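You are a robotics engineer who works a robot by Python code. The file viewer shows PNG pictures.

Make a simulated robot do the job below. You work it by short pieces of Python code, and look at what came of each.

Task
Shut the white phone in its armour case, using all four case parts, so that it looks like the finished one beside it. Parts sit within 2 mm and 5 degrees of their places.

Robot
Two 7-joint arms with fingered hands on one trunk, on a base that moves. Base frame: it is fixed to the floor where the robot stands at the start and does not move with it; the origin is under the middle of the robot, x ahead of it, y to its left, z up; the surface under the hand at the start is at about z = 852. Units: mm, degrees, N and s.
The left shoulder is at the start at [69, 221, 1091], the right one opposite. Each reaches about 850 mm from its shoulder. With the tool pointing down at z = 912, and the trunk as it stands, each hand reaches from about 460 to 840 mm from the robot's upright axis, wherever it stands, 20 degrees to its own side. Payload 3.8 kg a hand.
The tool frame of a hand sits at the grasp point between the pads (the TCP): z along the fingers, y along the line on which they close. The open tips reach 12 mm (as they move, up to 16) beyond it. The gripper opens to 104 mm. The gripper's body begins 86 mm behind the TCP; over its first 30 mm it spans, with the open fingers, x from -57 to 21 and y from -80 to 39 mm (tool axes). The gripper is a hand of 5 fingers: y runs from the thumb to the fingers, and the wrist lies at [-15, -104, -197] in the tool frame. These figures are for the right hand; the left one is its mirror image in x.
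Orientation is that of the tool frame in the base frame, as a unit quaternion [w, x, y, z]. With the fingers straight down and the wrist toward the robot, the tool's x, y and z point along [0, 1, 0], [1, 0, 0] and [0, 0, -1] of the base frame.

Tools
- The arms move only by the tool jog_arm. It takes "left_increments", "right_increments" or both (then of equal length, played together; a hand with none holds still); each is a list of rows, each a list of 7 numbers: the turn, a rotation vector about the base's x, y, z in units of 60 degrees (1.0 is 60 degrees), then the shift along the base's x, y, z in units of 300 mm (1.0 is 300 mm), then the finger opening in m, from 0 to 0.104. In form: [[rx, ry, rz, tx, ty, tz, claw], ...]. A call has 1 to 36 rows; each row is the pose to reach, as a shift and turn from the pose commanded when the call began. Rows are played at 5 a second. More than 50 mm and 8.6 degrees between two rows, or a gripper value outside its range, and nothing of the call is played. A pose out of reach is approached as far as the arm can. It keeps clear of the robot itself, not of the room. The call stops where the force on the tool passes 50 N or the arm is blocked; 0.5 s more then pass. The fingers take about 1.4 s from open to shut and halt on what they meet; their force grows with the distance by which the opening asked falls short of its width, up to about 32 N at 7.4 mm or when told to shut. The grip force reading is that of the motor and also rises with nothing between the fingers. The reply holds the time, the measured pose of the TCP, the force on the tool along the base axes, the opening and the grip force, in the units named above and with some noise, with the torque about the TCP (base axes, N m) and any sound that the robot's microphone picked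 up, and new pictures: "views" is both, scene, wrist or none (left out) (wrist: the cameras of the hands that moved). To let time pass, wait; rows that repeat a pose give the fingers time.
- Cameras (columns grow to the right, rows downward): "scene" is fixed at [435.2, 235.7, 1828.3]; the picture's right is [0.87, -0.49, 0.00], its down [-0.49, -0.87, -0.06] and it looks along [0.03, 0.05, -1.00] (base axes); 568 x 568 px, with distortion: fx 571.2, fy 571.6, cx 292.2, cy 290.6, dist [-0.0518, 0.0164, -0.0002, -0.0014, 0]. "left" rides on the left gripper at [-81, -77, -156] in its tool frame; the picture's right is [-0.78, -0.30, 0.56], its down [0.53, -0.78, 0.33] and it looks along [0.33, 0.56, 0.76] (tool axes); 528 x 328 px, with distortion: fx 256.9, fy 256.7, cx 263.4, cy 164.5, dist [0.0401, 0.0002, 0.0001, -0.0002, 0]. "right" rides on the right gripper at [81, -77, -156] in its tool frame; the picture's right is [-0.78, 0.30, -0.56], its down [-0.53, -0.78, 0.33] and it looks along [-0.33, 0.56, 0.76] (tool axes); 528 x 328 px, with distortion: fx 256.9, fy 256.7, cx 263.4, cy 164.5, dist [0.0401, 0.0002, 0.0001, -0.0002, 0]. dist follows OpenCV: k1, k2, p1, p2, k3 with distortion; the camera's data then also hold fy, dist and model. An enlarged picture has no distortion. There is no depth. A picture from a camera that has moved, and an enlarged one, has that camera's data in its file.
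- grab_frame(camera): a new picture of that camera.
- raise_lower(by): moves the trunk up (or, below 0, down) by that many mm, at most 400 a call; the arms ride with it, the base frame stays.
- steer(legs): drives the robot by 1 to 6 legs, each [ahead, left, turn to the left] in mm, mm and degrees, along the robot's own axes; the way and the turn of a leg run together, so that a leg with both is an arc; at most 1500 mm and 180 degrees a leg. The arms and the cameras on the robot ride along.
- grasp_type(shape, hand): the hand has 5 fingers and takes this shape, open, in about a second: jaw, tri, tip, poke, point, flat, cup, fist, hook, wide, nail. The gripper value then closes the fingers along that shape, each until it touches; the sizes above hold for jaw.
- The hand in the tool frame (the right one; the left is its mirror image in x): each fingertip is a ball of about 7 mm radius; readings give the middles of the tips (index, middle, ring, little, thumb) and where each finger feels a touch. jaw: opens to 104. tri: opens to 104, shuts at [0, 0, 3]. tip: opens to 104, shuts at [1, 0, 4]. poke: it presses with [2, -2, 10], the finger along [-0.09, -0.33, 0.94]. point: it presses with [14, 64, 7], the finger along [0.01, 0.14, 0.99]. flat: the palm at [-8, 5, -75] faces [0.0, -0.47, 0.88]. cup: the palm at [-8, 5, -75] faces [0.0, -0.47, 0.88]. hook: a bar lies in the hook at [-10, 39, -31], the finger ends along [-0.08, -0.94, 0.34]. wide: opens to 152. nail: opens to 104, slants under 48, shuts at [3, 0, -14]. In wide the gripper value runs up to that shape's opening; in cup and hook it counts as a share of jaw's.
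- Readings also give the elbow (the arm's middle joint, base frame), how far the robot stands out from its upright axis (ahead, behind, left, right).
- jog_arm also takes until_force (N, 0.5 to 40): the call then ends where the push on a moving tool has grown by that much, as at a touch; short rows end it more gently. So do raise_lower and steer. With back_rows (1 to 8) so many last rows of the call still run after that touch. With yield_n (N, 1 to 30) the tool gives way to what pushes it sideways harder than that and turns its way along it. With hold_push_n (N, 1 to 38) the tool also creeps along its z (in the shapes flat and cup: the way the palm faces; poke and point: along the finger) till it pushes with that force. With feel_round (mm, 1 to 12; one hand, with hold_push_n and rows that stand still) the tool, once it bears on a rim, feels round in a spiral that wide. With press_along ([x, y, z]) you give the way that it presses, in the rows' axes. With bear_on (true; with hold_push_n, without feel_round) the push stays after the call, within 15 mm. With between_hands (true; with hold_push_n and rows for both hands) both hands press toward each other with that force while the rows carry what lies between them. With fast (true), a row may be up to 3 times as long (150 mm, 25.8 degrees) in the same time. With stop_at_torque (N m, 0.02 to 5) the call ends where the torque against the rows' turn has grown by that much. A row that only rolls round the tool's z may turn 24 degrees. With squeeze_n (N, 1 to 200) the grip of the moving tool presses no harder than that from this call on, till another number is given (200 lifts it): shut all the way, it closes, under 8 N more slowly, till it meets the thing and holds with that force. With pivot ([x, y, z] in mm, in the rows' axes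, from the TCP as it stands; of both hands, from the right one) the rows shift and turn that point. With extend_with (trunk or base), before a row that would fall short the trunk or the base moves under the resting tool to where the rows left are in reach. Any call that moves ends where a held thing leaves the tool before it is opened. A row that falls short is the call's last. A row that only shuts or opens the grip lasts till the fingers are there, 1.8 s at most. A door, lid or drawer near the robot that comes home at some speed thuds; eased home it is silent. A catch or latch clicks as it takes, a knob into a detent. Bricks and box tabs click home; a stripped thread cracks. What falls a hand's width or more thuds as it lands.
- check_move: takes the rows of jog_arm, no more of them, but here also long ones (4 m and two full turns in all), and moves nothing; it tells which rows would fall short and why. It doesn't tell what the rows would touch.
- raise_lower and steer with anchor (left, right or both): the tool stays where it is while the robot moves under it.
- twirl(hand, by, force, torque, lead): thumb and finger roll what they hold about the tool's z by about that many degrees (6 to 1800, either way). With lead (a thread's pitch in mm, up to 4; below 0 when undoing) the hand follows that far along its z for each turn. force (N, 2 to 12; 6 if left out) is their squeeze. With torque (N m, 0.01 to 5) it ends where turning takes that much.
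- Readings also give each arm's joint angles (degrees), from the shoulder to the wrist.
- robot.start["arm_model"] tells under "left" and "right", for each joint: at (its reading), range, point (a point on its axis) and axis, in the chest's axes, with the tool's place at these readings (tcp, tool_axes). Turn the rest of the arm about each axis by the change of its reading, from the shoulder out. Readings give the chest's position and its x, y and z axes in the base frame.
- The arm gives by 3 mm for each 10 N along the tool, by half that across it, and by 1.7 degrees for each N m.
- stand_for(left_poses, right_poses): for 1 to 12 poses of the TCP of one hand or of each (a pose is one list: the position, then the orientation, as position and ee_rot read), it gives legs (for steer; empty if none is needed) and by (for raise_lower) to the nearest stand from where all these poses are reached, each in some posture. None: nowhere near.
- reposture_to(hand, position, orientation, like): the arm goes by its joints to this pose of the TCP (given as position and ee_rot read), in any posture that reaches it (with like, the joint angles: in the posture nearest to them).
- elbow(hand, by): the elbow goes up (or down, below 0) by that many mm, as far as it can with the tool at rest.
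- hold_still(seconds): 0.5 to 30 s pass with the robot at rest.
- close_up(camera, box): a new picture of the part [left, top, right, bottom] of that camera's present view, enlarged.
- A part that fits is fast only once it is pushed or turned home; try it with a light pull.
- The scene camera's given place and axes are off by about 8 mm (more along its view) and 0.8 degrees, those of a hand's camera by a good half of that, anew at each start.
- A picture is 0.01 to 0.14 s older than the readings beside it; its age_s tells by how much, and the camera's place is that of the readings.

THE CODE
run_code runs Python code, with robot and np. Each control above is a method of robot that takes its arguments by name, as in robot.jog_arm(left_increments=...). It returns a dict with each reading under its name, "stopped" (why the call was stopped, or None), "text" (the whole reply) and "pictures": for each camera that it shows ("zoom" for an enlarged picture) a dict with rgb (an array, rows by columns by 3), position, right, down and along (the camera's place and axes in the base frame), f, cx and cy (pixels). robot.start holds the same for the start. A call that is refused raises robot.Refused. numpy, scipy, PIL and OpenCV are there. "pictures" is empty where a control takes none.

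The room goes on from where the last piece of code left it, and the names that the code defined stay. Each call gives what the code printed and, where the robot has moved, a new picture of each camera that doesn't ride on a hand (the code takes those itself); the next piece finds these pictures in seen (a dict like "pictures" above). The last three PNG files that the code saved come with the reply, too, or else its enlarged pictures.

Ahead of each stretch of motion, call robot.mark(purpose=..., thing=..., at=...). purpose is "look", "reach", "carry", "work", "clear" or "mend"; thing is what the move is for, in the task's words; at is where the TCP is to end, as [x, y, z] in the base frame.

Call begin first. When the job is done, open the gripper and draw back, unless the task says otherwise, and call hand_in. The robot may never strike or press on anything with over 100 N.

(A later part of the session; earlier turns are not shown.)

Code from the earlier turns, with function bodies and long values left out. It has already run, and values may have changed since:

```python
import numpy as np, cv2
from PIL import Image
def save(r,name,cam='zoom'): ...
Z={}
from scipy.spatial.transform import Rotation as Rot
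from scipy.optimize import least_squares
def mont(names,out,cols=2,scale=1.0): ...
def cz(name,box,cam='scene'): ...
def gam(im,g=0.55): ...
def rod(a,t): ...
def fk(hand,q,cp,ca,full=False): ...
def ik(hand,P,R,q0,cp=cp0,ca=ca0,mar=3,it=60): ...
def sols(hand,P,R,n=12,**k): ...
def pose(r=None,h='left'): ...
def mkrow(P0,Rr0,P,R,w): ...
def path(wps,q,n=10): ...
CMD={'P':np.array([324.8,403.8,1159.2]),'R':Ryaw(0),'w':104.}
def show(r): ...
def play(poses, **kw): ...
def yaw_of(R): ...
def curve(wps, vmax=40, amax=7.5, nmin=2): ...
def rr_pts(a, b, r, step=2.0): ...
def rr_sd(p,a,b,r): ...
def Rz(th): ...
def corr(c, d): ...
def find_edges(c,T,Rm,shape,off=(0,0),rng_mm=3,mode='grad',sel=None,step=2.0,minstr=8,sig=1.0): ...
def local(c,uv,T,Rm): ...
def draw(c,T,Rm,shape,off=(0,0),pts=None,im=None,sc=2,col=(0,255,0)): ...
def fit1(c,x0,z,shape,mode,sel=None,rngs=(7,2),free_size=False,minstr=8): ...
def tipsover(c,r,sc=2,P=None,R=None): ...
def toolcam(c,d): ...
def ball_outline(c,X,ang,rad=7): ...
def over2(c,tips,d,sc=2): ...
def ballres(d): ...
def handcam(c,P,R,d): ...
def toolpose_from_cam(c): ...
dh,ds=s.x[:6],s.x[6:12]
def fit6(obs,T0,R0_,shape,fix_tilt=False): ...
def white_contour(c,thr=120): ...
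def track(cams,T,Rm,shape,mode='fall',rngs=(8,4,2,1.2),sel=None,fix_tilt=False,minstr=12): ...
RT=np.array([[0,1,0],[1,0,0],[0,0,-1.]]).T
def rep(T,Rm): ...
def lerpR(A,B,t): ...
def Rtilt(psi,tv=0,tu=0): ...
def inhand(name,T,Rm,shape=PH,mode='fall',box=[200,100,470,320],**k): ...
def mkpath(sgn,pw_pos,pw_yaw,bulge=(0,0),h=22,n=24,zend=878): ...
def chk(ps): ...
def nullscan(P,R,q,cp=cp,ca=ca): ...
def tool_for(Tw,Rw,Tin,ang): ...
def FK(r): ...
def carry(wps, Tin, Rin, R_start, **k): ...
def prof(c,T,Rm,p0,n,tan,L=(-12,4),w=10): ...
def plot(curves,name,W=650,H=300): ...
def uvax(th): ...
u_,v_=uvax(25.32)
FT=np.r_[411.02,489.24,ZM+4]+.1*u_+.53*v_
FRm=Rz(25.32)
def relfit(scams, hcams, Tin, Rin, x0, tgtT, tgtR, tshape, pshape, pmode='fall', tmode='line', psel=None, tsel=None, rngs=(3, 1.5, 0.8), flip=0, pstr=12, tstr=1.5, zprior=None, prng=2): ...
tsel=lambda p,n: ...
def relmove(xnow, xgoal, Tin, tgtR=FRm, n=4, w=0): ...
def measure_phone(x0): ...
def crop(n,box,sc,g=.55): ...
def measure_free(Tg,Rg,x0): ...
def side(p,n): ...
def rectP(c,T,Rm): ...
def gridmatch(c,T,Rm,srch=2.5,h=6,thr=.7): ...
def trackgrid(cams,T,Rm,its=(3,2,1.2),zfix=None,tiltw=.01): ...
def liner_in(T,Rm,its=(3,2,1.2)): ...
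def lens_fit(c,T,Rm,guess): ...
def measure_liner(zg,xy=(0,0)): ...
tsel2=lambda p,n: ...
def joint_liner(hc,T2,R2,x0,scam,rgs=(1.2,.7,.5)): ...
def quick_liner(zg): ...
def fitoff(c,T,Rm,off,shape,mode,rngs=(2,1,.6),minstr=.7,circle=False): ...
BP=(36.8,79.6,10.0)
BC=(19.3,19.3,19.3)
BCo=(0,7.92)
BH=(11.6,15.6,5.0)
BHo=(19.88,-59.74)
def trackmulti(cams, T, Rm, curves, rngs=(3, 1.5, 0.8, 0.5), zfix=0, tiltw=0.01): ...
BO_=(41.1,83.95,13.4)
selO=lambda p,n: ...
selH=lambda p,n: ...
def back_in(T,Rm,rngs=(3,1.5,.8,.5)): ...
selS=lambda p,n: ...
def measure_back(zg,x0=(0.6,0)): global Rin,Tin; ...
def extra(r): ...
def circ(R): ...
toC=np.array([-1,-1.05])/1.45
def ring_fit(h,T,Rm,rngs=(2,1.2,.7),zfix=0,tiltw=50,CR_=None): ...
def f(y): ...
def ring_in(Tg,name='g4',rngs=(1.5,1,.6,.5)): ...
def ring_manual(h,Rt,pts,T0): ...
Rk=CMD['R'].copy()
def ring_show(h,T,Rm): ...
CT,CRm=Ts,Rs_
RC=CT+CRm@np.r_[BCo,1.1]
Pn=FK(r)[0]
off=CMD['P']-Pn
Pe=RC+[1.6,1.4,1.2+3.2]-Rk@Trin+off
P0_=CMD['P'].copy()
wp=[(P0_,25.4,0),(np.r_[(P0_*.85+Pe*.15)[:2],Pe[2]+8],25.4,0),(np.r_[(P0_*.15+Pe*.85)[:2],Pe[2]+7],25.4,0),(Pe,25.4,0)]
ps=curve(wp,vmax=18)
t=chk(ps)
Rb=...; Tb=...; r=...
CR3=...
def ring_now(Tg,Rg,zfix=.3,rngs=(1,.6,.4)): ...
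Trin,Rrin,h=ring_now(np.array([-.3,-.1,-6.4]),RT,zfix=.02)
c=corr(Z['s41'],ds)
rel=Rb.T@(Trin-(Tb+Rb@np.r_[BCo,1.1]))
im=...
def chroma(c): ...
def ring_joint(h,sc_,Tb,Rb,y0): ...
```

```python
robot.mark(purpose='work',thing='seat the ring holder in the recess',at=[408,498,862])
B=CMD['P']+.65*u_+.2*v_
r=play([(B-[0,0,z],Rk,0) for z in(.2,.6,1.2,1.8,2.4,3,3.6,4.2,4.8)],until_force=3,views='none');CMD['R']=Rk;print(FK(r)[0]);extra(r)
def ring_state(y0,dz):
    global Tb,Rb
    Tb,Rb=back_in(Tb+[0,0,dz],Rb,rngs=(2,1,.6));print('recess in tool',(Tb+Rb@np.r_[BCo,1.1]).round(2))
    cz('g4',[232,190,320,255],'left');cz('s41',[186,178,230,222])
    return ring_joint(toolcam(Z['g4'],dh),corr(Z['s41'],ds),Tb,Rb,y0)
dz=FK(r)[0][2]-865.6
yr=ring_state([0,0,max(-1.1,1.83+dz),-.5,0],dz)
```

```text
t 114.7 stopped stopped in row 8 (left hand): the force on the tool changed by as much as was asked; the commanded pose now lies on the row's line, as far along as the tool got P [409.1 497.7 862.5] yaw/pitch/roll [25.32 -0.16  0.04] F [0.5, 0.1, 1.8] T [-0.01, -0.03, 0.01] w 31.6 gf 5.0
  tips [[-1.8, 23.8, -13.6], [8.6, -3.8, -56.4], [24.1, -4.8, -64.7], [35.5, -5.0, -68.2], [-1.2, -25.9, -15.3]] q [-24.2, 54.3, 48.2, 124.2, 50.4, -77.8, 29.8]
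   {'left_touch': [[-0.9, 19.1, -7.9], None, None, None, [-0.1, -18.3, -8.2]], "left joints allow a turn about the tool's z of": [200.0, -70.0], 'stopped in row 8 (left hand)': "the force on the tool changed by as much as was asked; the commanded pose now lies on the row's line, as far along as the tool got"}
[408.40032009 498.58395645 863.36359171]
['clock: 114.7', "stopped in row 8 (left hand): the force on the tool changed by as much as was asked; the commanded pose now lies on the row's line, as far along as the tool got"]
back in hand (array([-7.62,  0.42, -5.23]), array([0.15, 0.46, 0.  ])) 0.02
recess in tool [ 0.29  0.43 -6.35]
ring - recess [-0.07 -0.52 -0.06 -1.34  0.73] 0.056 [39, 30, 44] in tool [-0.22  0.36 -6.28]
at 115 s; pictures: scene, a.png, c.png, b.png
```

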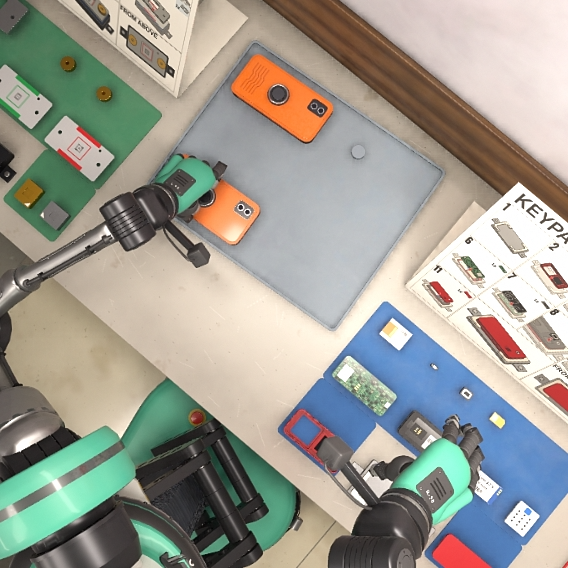

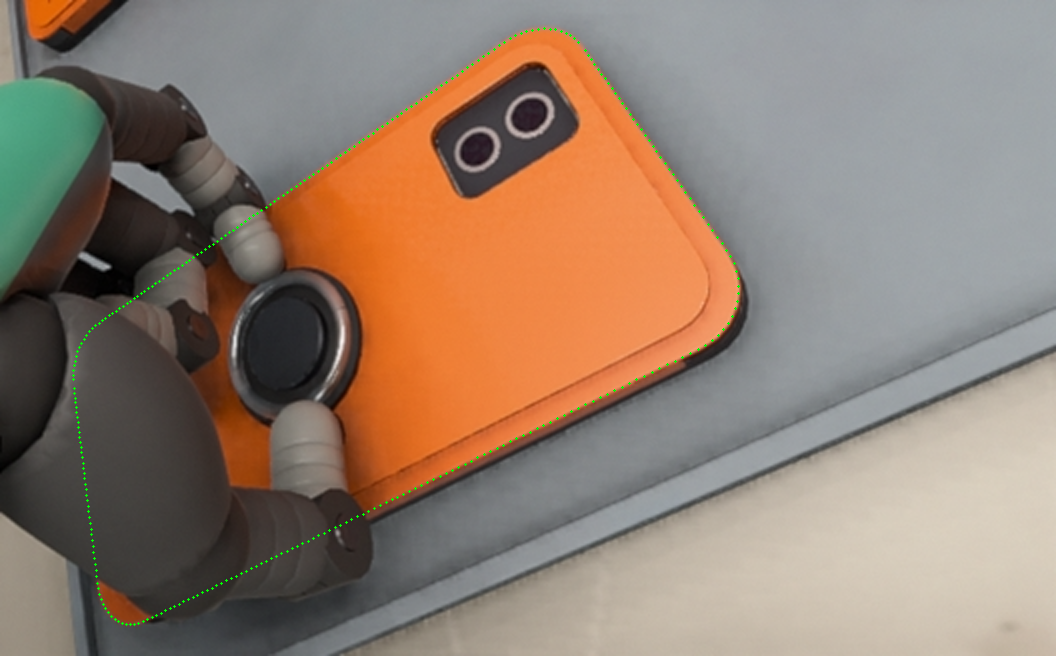

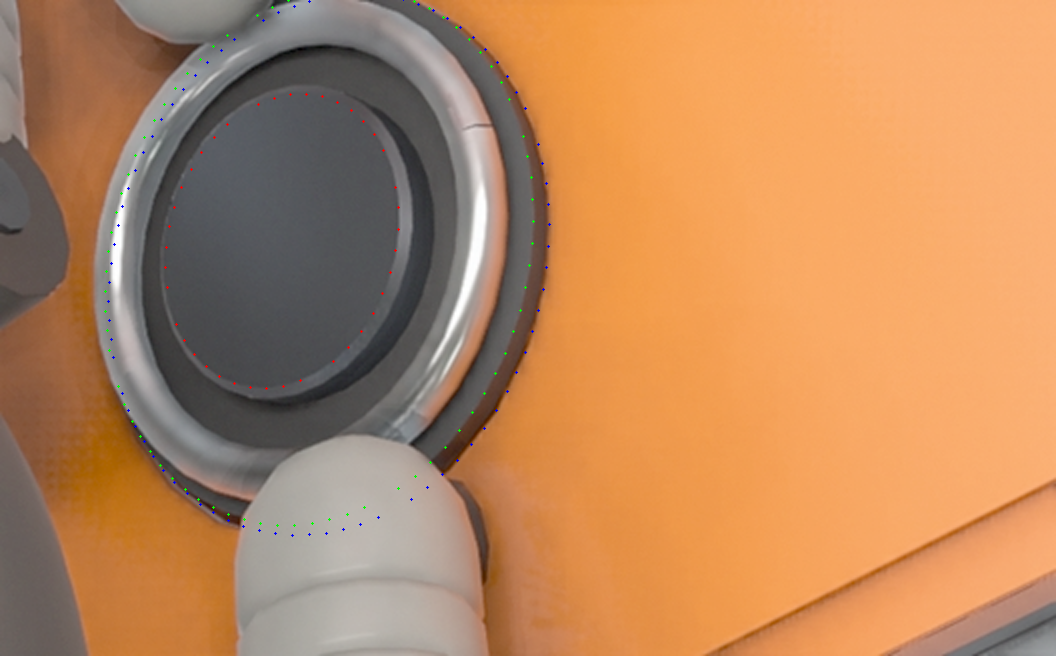

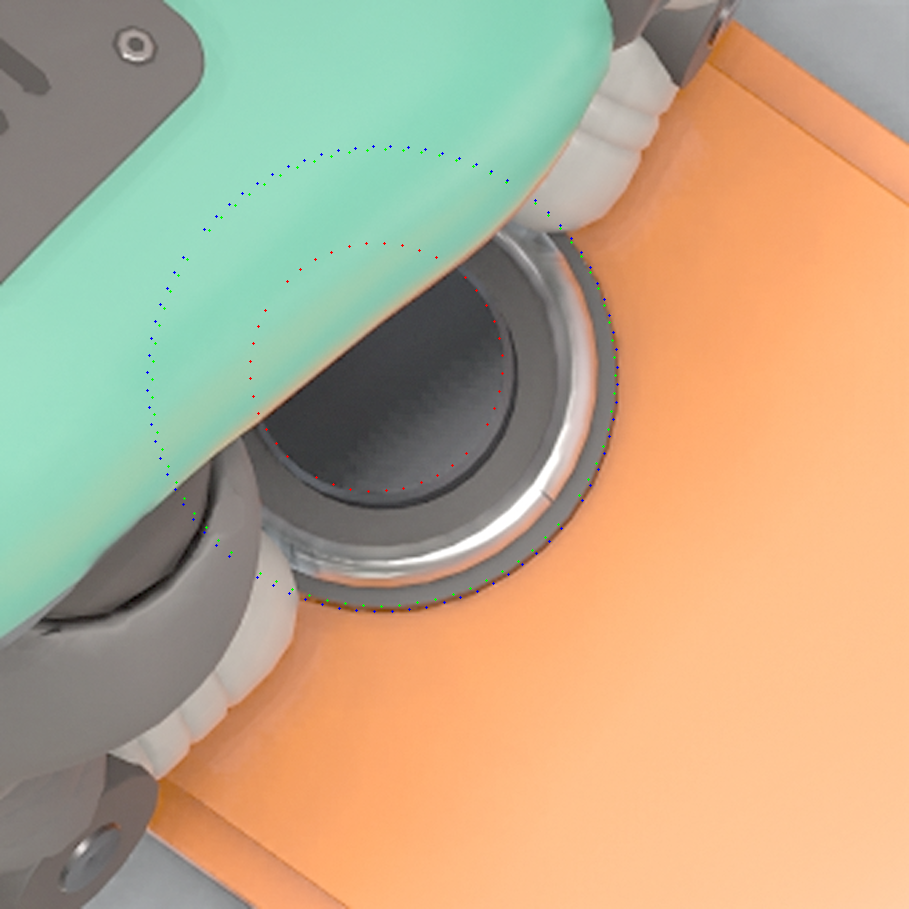

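```python
B=CMD['P']+.6*v_+[0,0,.3]
r=play([(B,Rk,0)]*2,views='none');extra(r)
yr=ring_state([0,0,-.1,-1,.5],0)
```

```text
t 115.2 stopped None P [408.3 498.5 863.7] yaw/pitch/roll [25.32 -0.16  0.04] F [-0.6, -0.2, -0.3] T [0.01, -0.01, 0.01] w 31.8 gf 5.1
  tips [[-1.8, 23.8, -13.6], [8.6, -3.8, -56.4], [24.1, -4.8, -64.7], [35.5, -5.0, -68.2], [-1.2, -25.9, -15.3]] q [-24.2, 54.3, 48.4, 124.1, 50.6, -77.9, 29.5]
   {'left_touch': [[0.7, 19.0, -7.7], None, None, None, [-0.3, -19.3, -8.3]], "left joints allow a turn about the tool's z of": [200.0, -70.0]}
['clock: 115.2']
back in hand (array([-9.07, -0.03, -4.9 ]), array([ 0.15,  0.41, -0.01])) 0.02
recess in tool [-1.15 -0.02 -6.02]
ring - recess [ 0.37  0.88  0.59 -0.47  0.83] 0.038 [36, 31, 44] in tool [-0.27  0.36 -6.61]
at 115 s; pictures: scene, a.png, c.png, b.png
```

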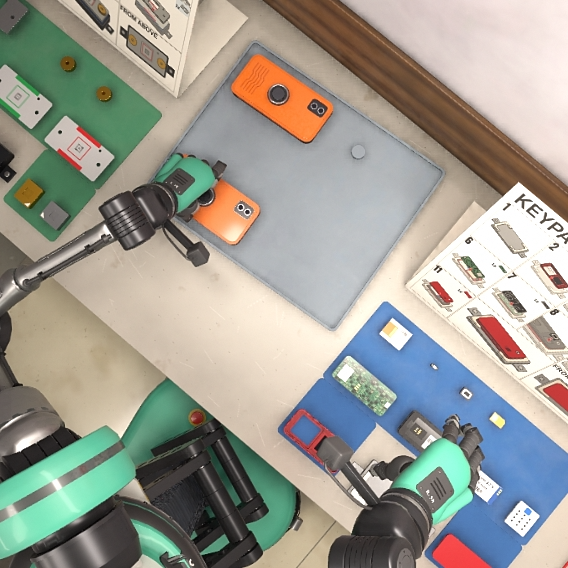

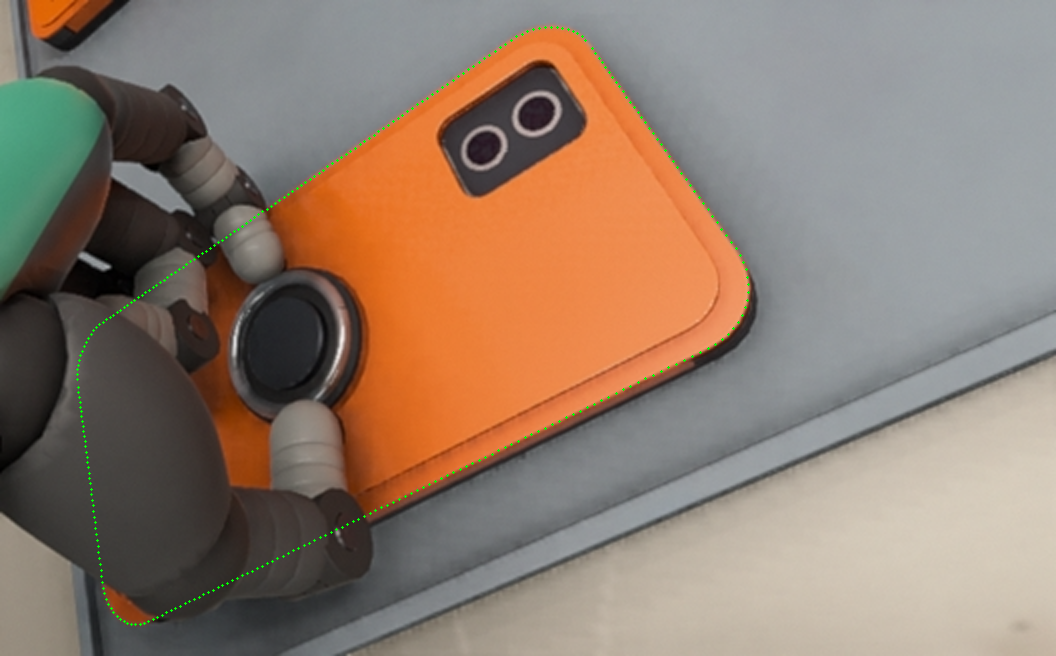

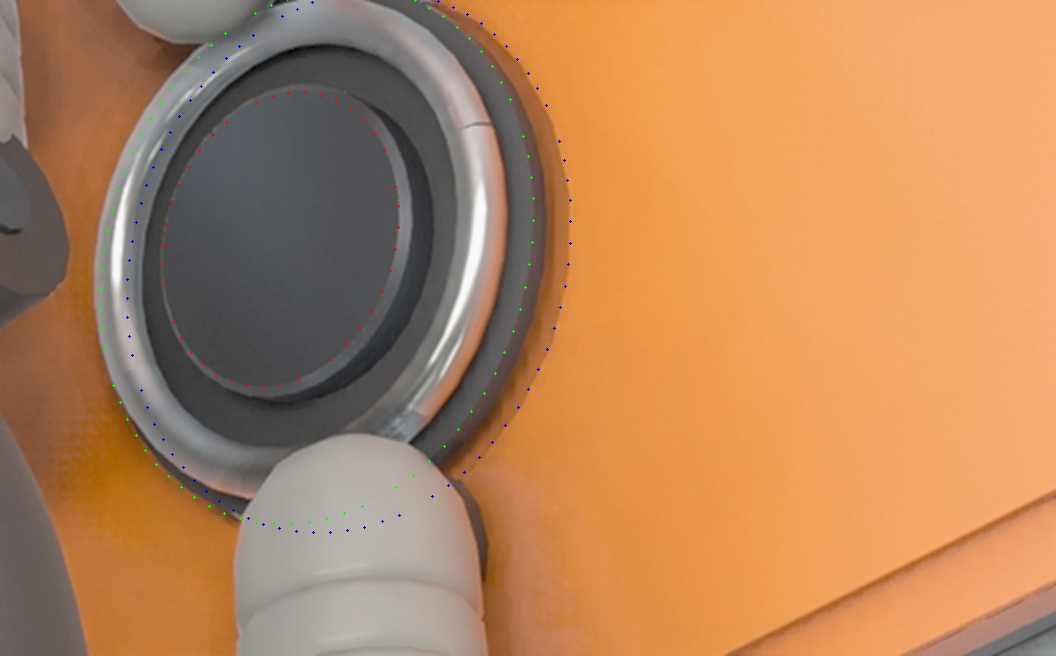

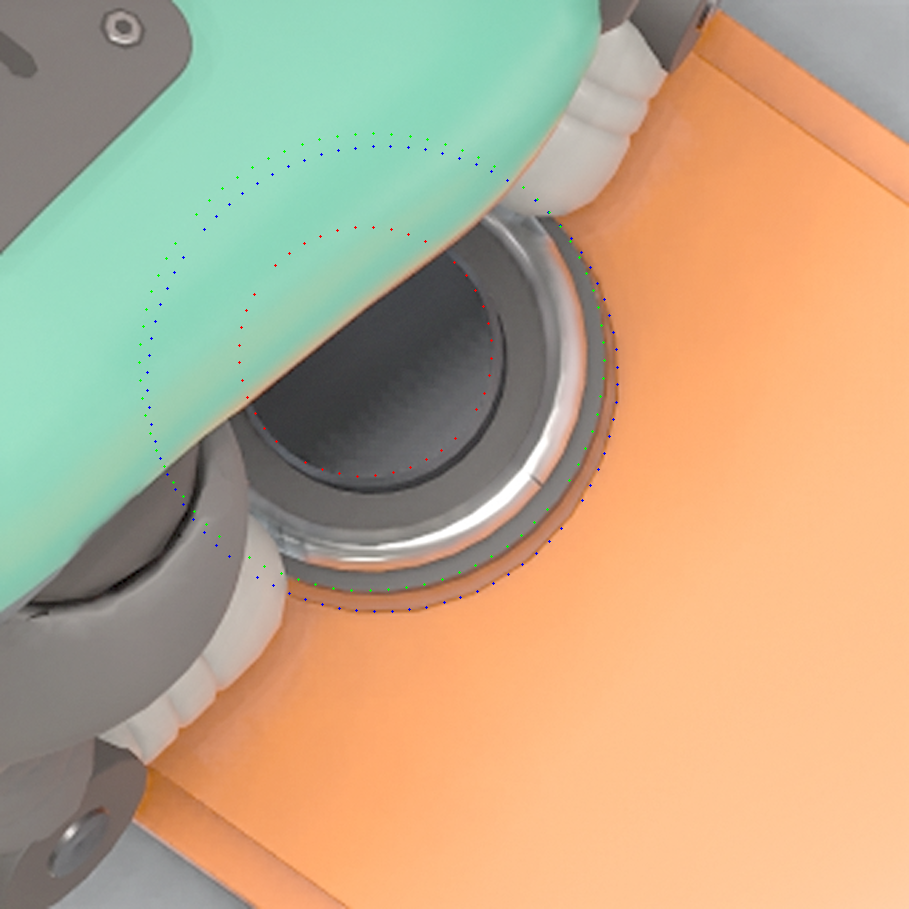

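```python
B=CMD['P']-.4*u_-.85*v_
r=play([(B-[0,0,z],Rk,0) for z in(0,.3,.8,1.1)],views='none');extra(r)
yr=ring_state([0,0,-.2,-.7,.5],-.6)
```

```text
t 116.1 stopped None P [408.4 497.5 862.4] yaw/pitch/roll [25.32 -0.16  0.04] F [0.8, -0.7, 1.0] T [0.06, -0.05, 0.0] w 31.8 gf 5.3
  tips [[-1.8, 23.8, -13.6], [8.6, -3.8, -56.4], [24.1, -4.8, -64.7], [35.5, -5.0, -68.2], [-1.2, -25.9, -15.3]] q [-24.3, 54.2, 48.3, 124.2, 50.4, -77.9, 29.7]
   {'left_touch': [[-1.7, 18.8, -8.1], None, None, None, [-0.7, -19.5, -7.7]], "left joints allow a turn about the tool's z of": [200.0, -70.0]}
['clock: 116.1']
back in hand (array([-8.21,  0.75, -5.11]), array([0.11, 0.46, 0.01])) 0.021
recess in tool [-0.29  0.76 -6.23]
ring - recess [-0.32  0.08  0.05 -1.18  0.93] 0.056 [39, 30, 44] in tool [-0.21  0.43 -6.29]
at 116 s; pictures: scene, a.png, c.png, b.png
```

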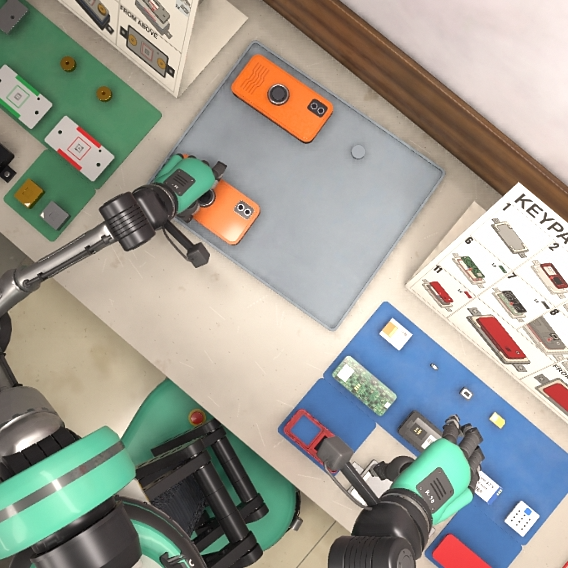

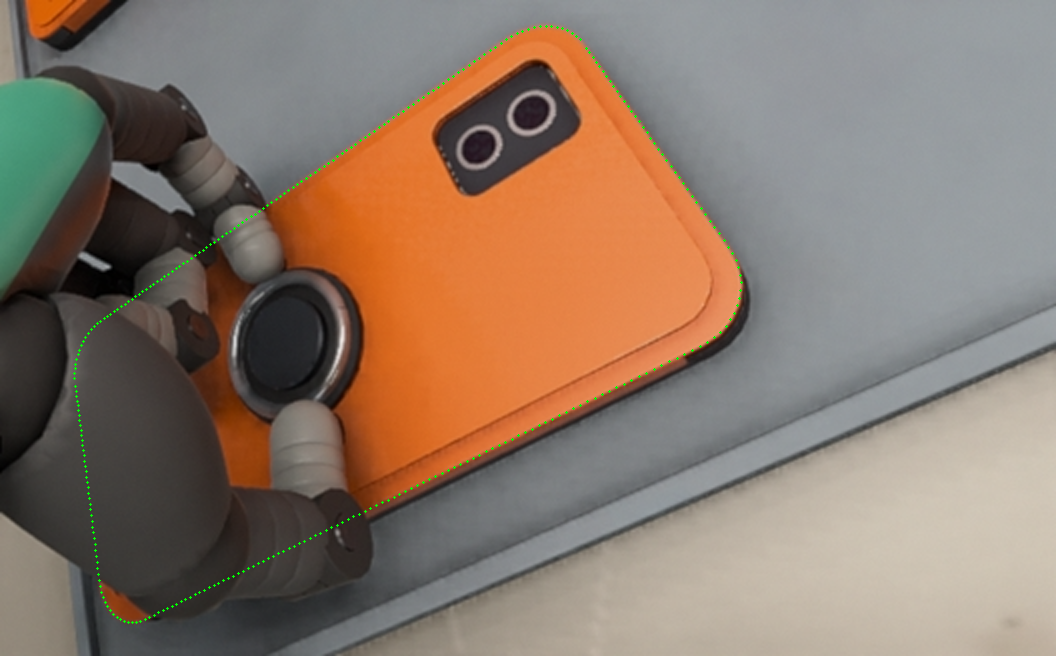

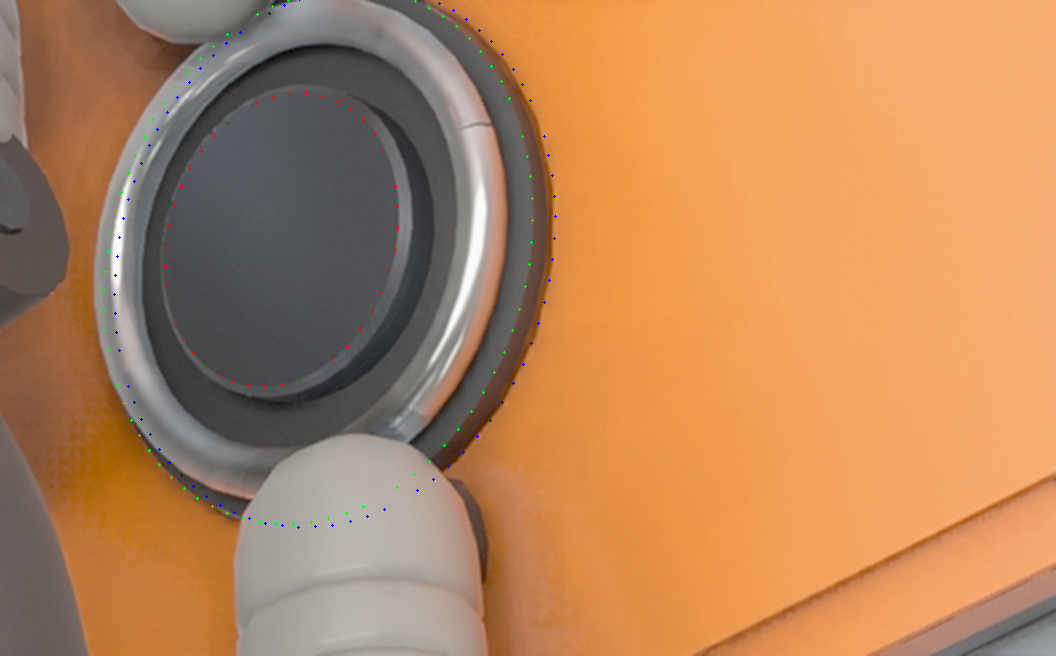

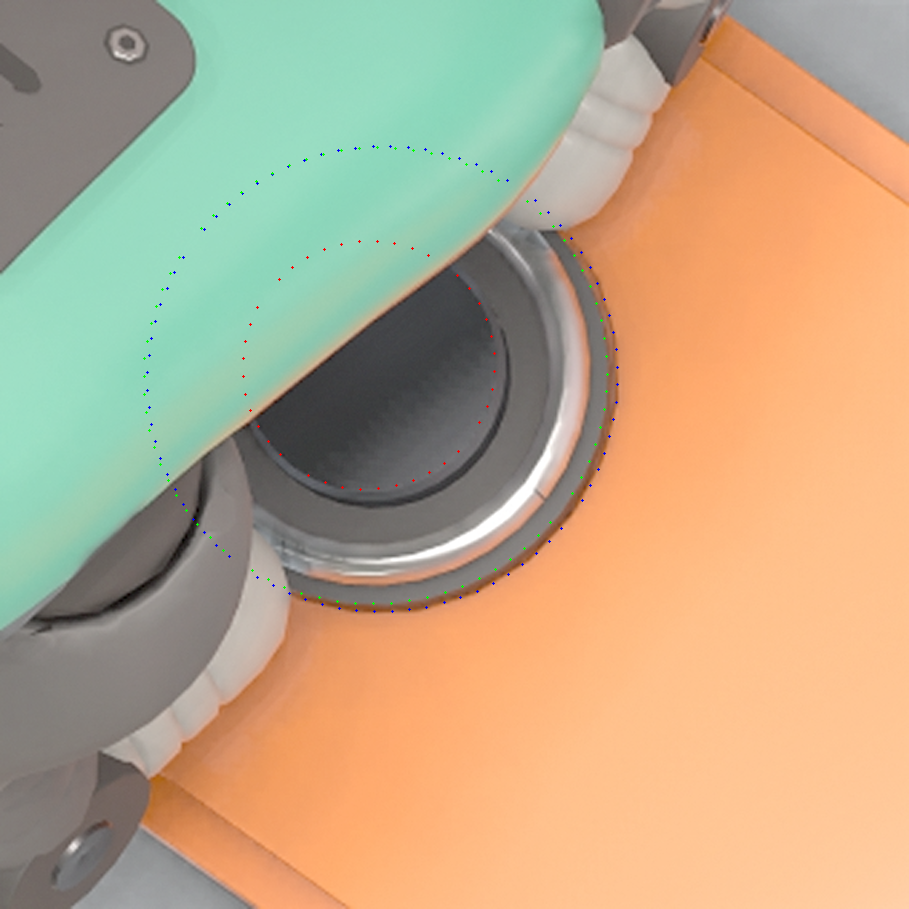

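```python
B=CMD['P']+[0,0,.2]
r=play([(B,Rk,42)]*3,views='none');extra(r)
yr=ring_state([0,0,-.9,0,0],0)
```

```text
t 117.8 stopped None P [408.4 497.8 862.8] yaw/pitch/roll [25.32 -0.22  0.13] F [0.1, 0.7, 2.1] T [0.03, -0.06, 0.01] w 42.7 gf 0.0
  tips [[-0.7, 29.3, -13.7], [8.6, -3.8, -56.4], [24.1, -4.8, -64.7], [35.5, -5.0, -68.2], [-1.0, -29.9, -15.4]] q [-24.2, 54.2, 48.3, 124.2, 50.4, -77.9, 29.6]
   {'left_mean force': [-0.77, 0.26, 1.2], 'left_touch': [[-5.5, 25.4, -6.2], None, None, None, None], "left joints allow a turn about the tool's z of": [200.0, -70.0]}
['clock: 117.8']
back in hand (array([-8.48,  0.75, -4.86]), array([ 0.12,  0.54, -0.01])) 0.023
recess in tool [-0.56  0.77 -5.98]
ring - recess [-0.29  0.24 -1.08 -0.9   0.34] 0.034 [41, 30, 44] in tool [-0.32  0.46 -4.9 ]
at 118 s; pictures: scene, a.png, c.png, b.png
```

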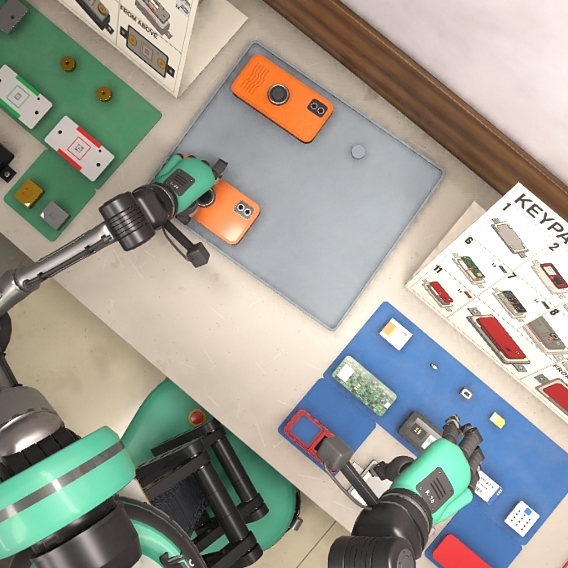

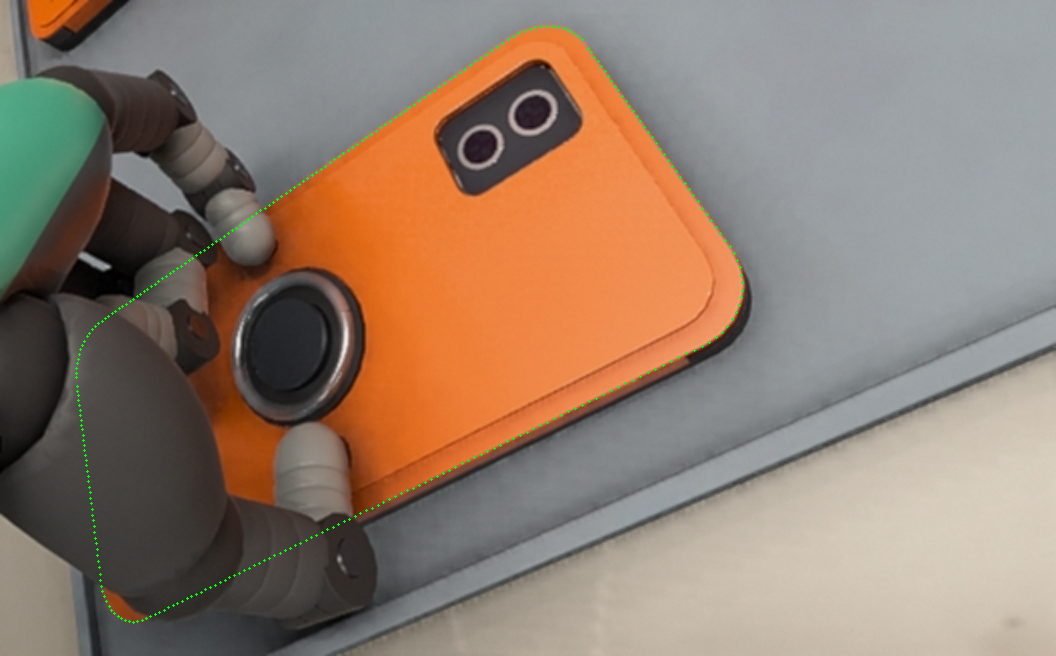

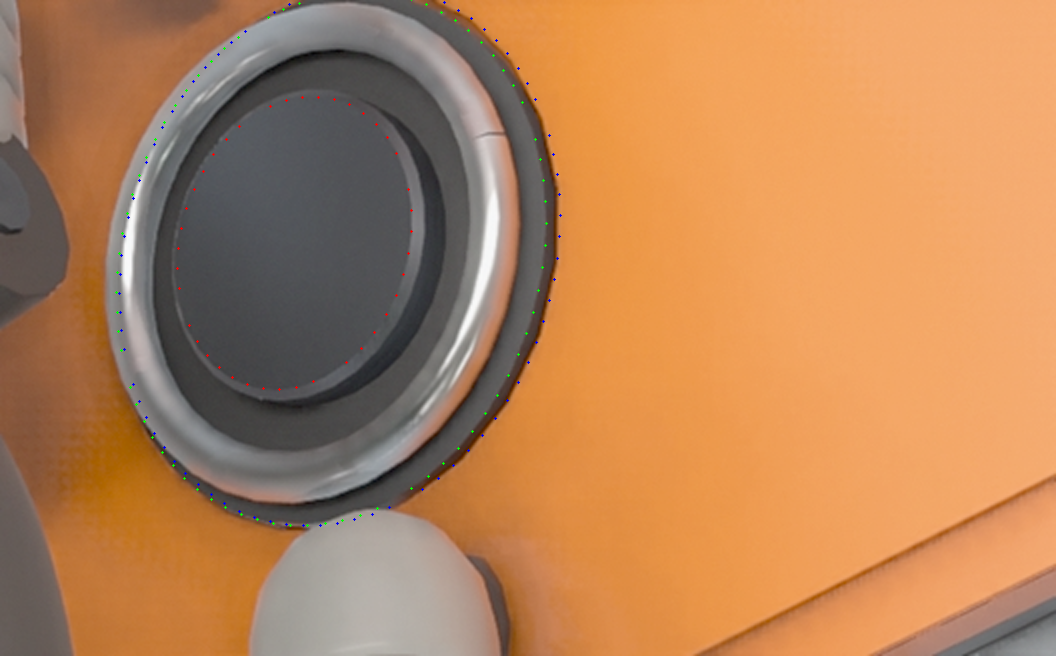

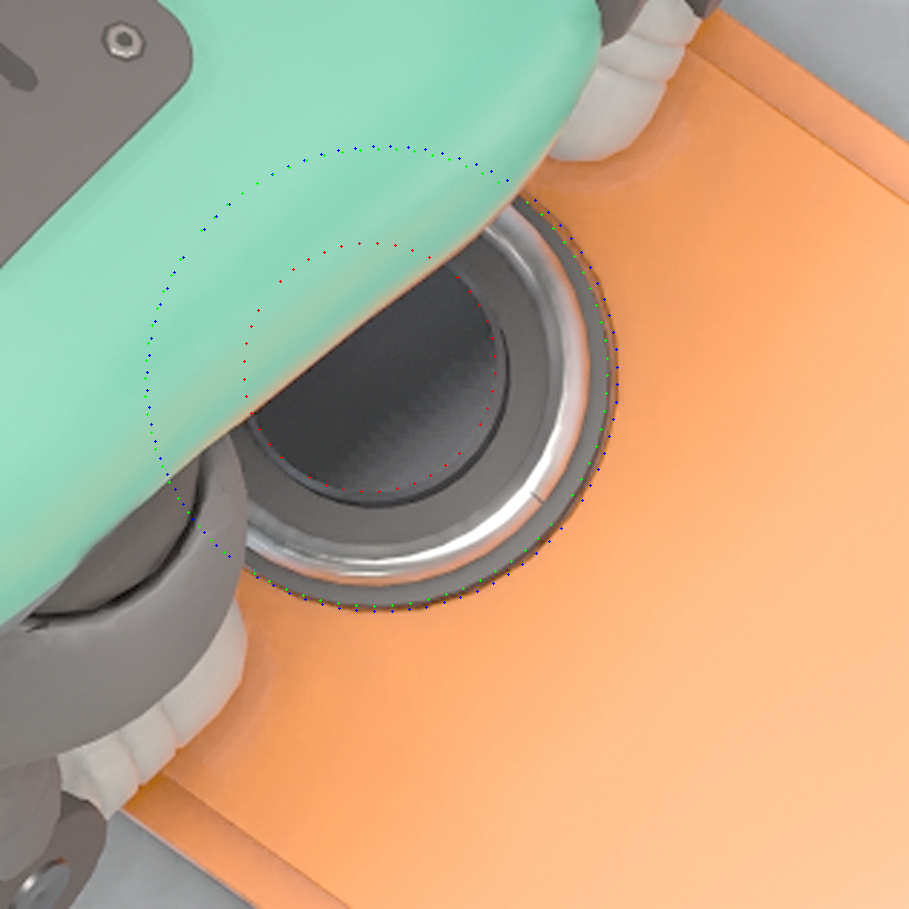

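```python
robot.mark(purpose='work',thing='press the ring holder fast',at=[408,498,867])
B=CMD['P'].copy()
r=play([(B+[0,0,z],Rk,w) for z,w in[(3,42),(7,42),(8,6),(8,6),(7,6),(5.5,6)]],views='none');extra(r)
B=CMD['P'].copy()
r=play([(B,Rk,6)]*12,hold_push_n=15,views='none');CMD['R']=Rk;extra(r);print(FK(r)[0])
Tb,Rb=back_in(Tb+[0,0,4],Rb,rngs=(3,2,1,.6));print('recess in tool',(Tb+Rb@np.r_[BCo,1.1]).round(2))
```

```text
t 119.5 stopped None P [409.7 499.9 867.6] yaw/pitch/roll [25.32 -0.16  0.04] F [0.5, 0.1, -1.3] T [-0.01, -0.01, -0.02] w 9.3 gf 0.1
  tips [[-4.4, 9.3, -14.0], [8.4, -4.1, -47.9], [25.0, -7.1, -54.8], [37.3, -7.3, -61.4], [-3.3, -13.5, -15.1]] q [-23.9, 54.6, 48.7, 124.2, 50.9, -78.6, 29.6]
   {"left joints allow a turn about the tool's z of": [200.0, -70.0]}
['clock: 119.5']
t 122.1 stopped None P [410.7 498.9 864.4] yaw/pitch/roll [25.32 -0.85  0.27] F [2.2, 3.2, 13.3] T [-0.06, -0.1, 0.04] w 8.5 gf 5.2
  tips [[-3.1, 9.0, -17.0], [7.1, -3.1, -56.9], [24.9, -6.6, -64.0], [36.1, -6.4, -68.8], [-3.4, -7.7, -18.9]] q [-23.9, 53.9, 48.0, 124.0, 49.9, -77.2, 29.6]
   {'left_mean force': [1.01, 2.14, 12.68], 'left_touch': [[-7.7, 10.7, -9.5], None, None, None, [-2.4, -9.0, -10.1]], "left joints allow a turn about the tool's z of": [200.0, -80.0], 'heard': 'snap'}
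['clock: 122.1', 'heard: snap']
[409.53109401 499.87553574 863.31794181]
back in hand (array([-8.63, -1.52, -3.84]), array([ 0.29,  1.33, -0.1 ])) 0.021
recess in tool [-0.72 -1.48 -4.97]
at 122 s; pictures: scene, a.png
```

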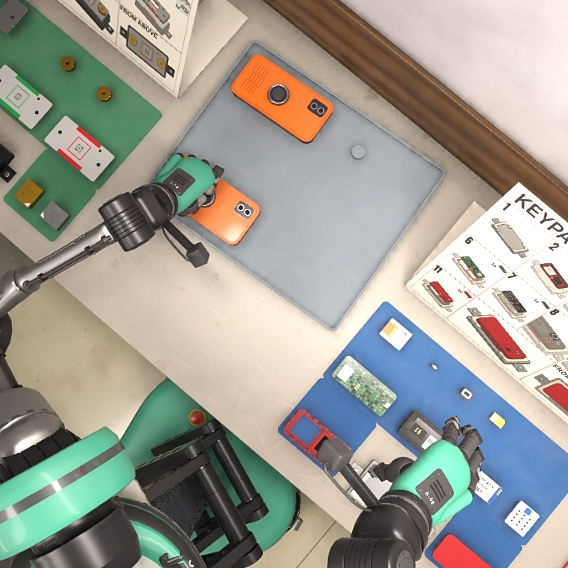

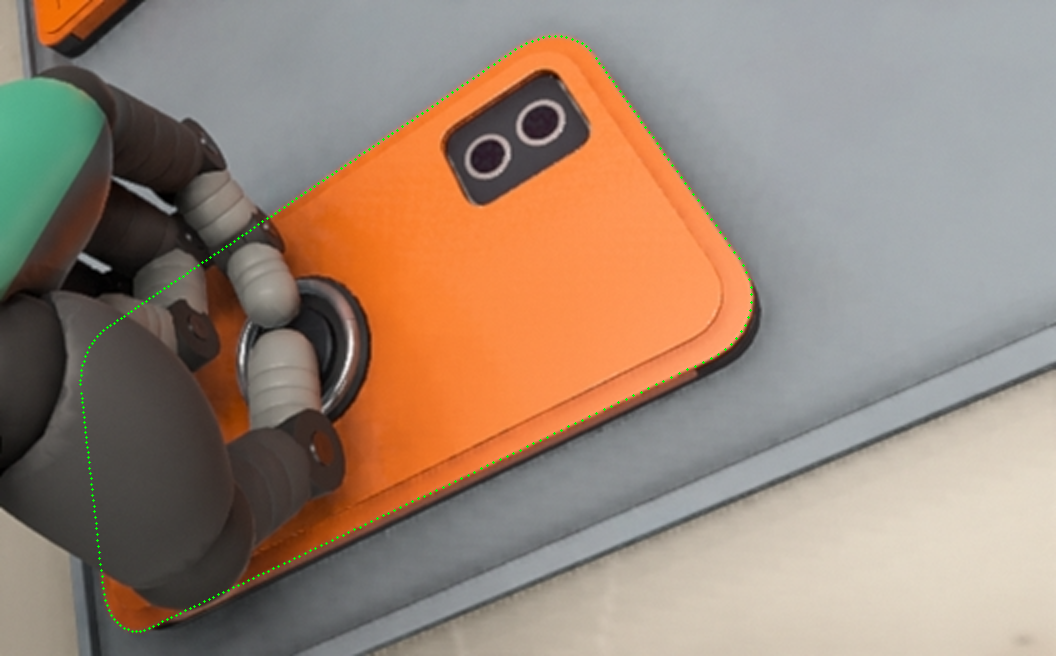

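```python
robot.mark(purpose='clear',thing='finished case',at=[325,390,1060])
CMD['P']=FK(r)[0]-[0,0,9];P0_=CMD['P'].copy()
ps=[(P0_+[0,0,z],Rk,w) for z,w in[(5,6),(11,6),(20,6),(34,44)]]
wp=[(P0_+[0,0,34],25.4,104),(P0_+[-12,-12,85],22,104),(np.array([325,390,1060.]),10,104)]
ps+=[(P,R,44 if P[2]<915 else 104) for P,R,w in curve(wp,vmax=35)][1:]
t=chk(ps);print(len(ps),t)
if t.startswith('every'):
    r=play(ps,views='wrist');extra(r)
    cz('e1',[153,143,273,263]);cz('e2',[222,38,342,158]);cz('e3',[140,30,460,350])
    mont(['e1','e2'],'a.png',2,1.3);Image.fromarray(Z['e3']['rgb']).save('b.png');save(r,'c.png','left')
```

```text
12 every row is in reach
t 124.9 stopped None P [ 324.9  388.9 1060.1] yaw/pitch/roll [ 9.82 -0.32  0.03] F [0.5, 0.0, 0.6] T [-0.02, -0.02, -0.02] w 101.7 gf 0.0
  tips [[0.1, 58.6, 1.9], [9.0, -3.9, -47.1], [25.3, -6.8, -56.0], [36.1, -8.4, -62.2], [-0.7, -60.0, 2.0]] q [-8.0, 65.9, 71.8, 138.6, 85.1, -110.6, 32.7]
   {"left joints allow a turn about the tool's z of": [110.0, -30.0]}
['clock: 124.9']
at 125 s; pictures: scene, a.png, b.png, c.png
```

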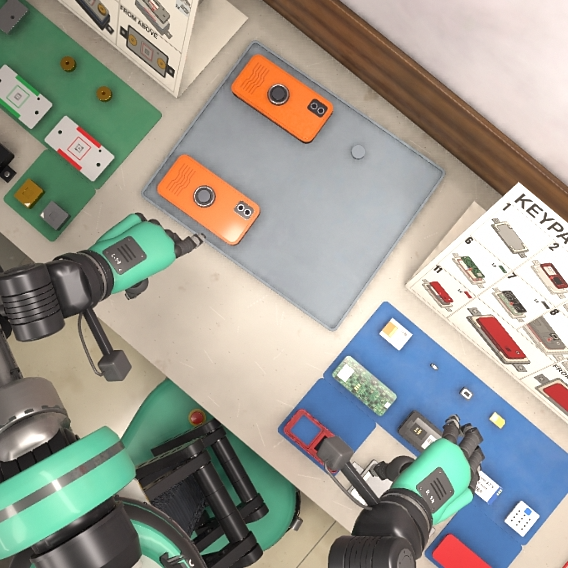

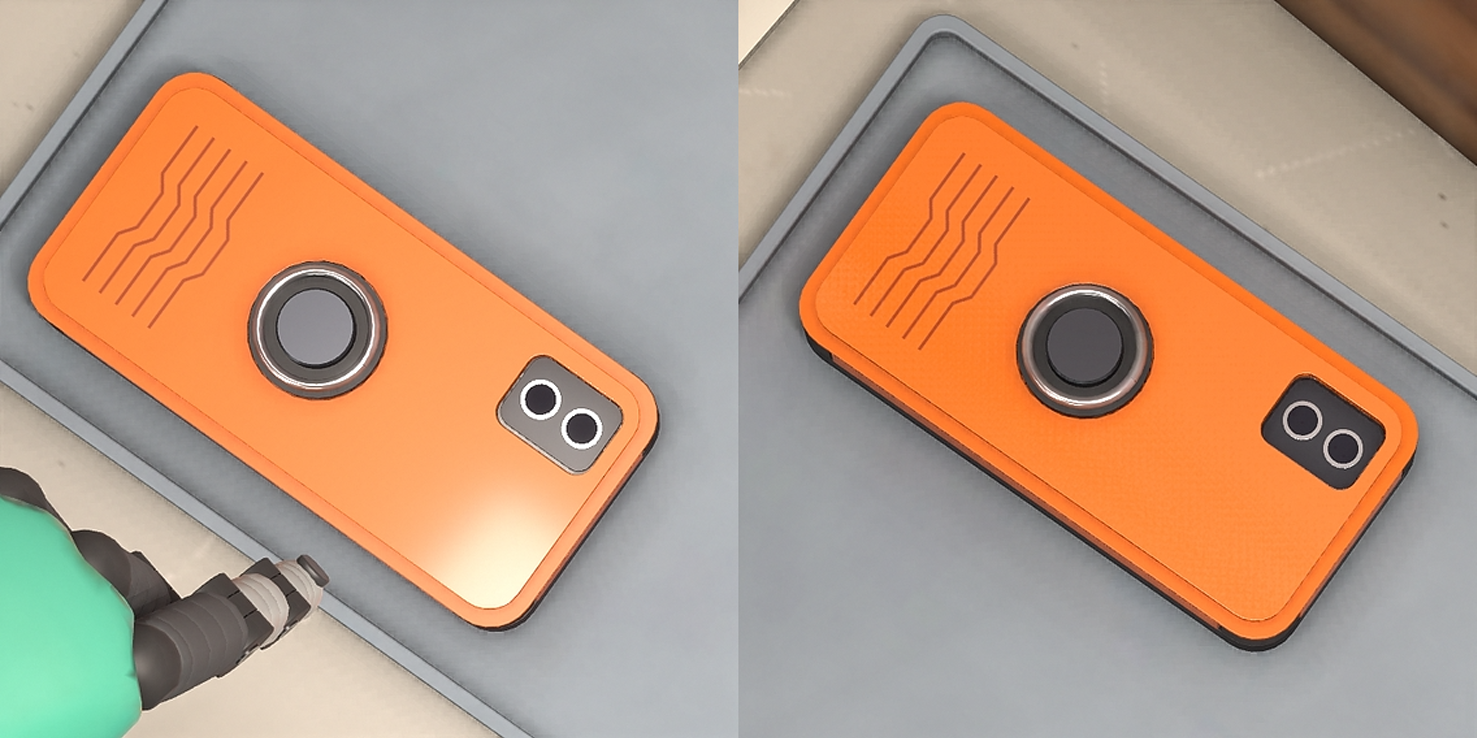

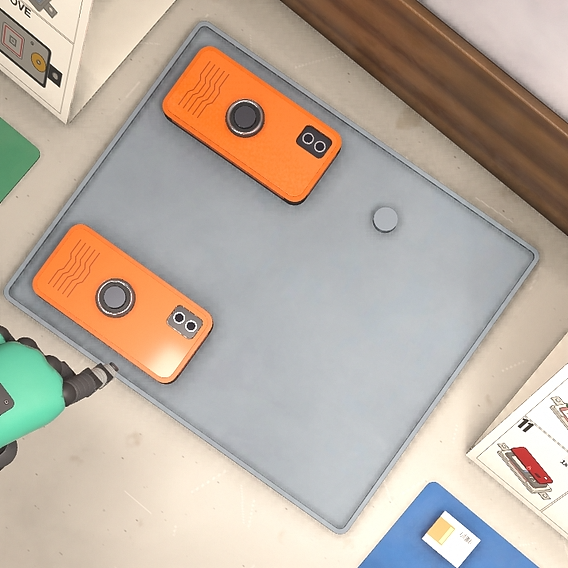

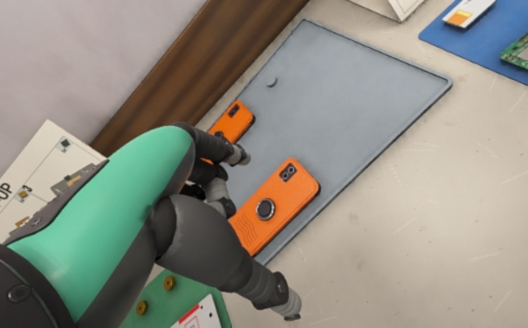

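```python
CA=[(BP,np.zeros(2),1.1,'line',None,.5),(BH,np.array(BHo),1.1,'unorange',selH,8)]
for nm,T0 in(('e1',CT),('e2',np.r_[606,582,CT[2]])):
    c=corr(Z[nm],ds)
    Ts,Rs_,md,_=trackmulti([c],T0,FRm,[(BO_,np.zeros(2),0,'orange',lambda p,n:(n[:,0]>.5)|(n[:,1]>.5),8),CA[1]],rngs=(6,3,1.5),zfix=50,tiltw=50)
    Ts,Rs_,md,_=trackmulti([c],Ts,Rs_,CA,rngs=(.9,.5),zfix=50,tiltw=50)
    print(nm,Ts.round(1),Rot.from_matrix(Rs_).as_euler('xyz',degrees=True).round(2),'vs frame',(FRm.T@(Ts-FT)).round(2) if nm=='e1' else '')
    print(' lenses',lens_fit(c,Ts+[0,0,-.5],Rs_,[(20,-52.8),(20,-66.8)]).round(2).tolist())
    print(' hoop',fitoff(c,Ts+[0,0,3.6],Rs_,BCo,(14.5,14.5,14.5),'rise',rngs=(1.2,.8),minstr=4,circle=True))
cz('e4',[270,150,340,205],'left');cz('e5',[220,190,300,260],'left');cz('e6',[205,95,265,150],'left');cz('e7',[215,195,265,250])
mont(['e4','e5','e6'],'a.png',2,1.3);Image.fromarray(gam(np.array(Image.open('a.png')),0.7)).save('a.png')
a=Z['e3']['rgb'].astype(int);s0=robot.start['pictures']['scene']['rgb'];Image.fromarray(np.hstack([s0,seen['scene']['rgb']])).save('b.png')
```

```text
e1 [411.  489.  865.3] [ 0.   -0.   25.12] vs frame [-0.24 -0.73  7.4 ]
 lenses [[20.5, -52.57, 4.26], [20.53, -66.54, 4.26]]
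 hoop (array([ 0.05,  8.47, 15.41, 14.5 , 14.5 ]), 92, np.float64(0.092))
e2 [606.4 582.1 865.3] [ 0.   -0.   25.27] vs frame 
 lenses [[19.51, -52.56, 4.32], [19.51, -66.55, 4.32]]
 hoop (array([-0.47,  8.48, 15.17, 14.5 , 14.5 ]), 86, np.float64(0.118))
at 125 s; pictures: a.png, b.png
```

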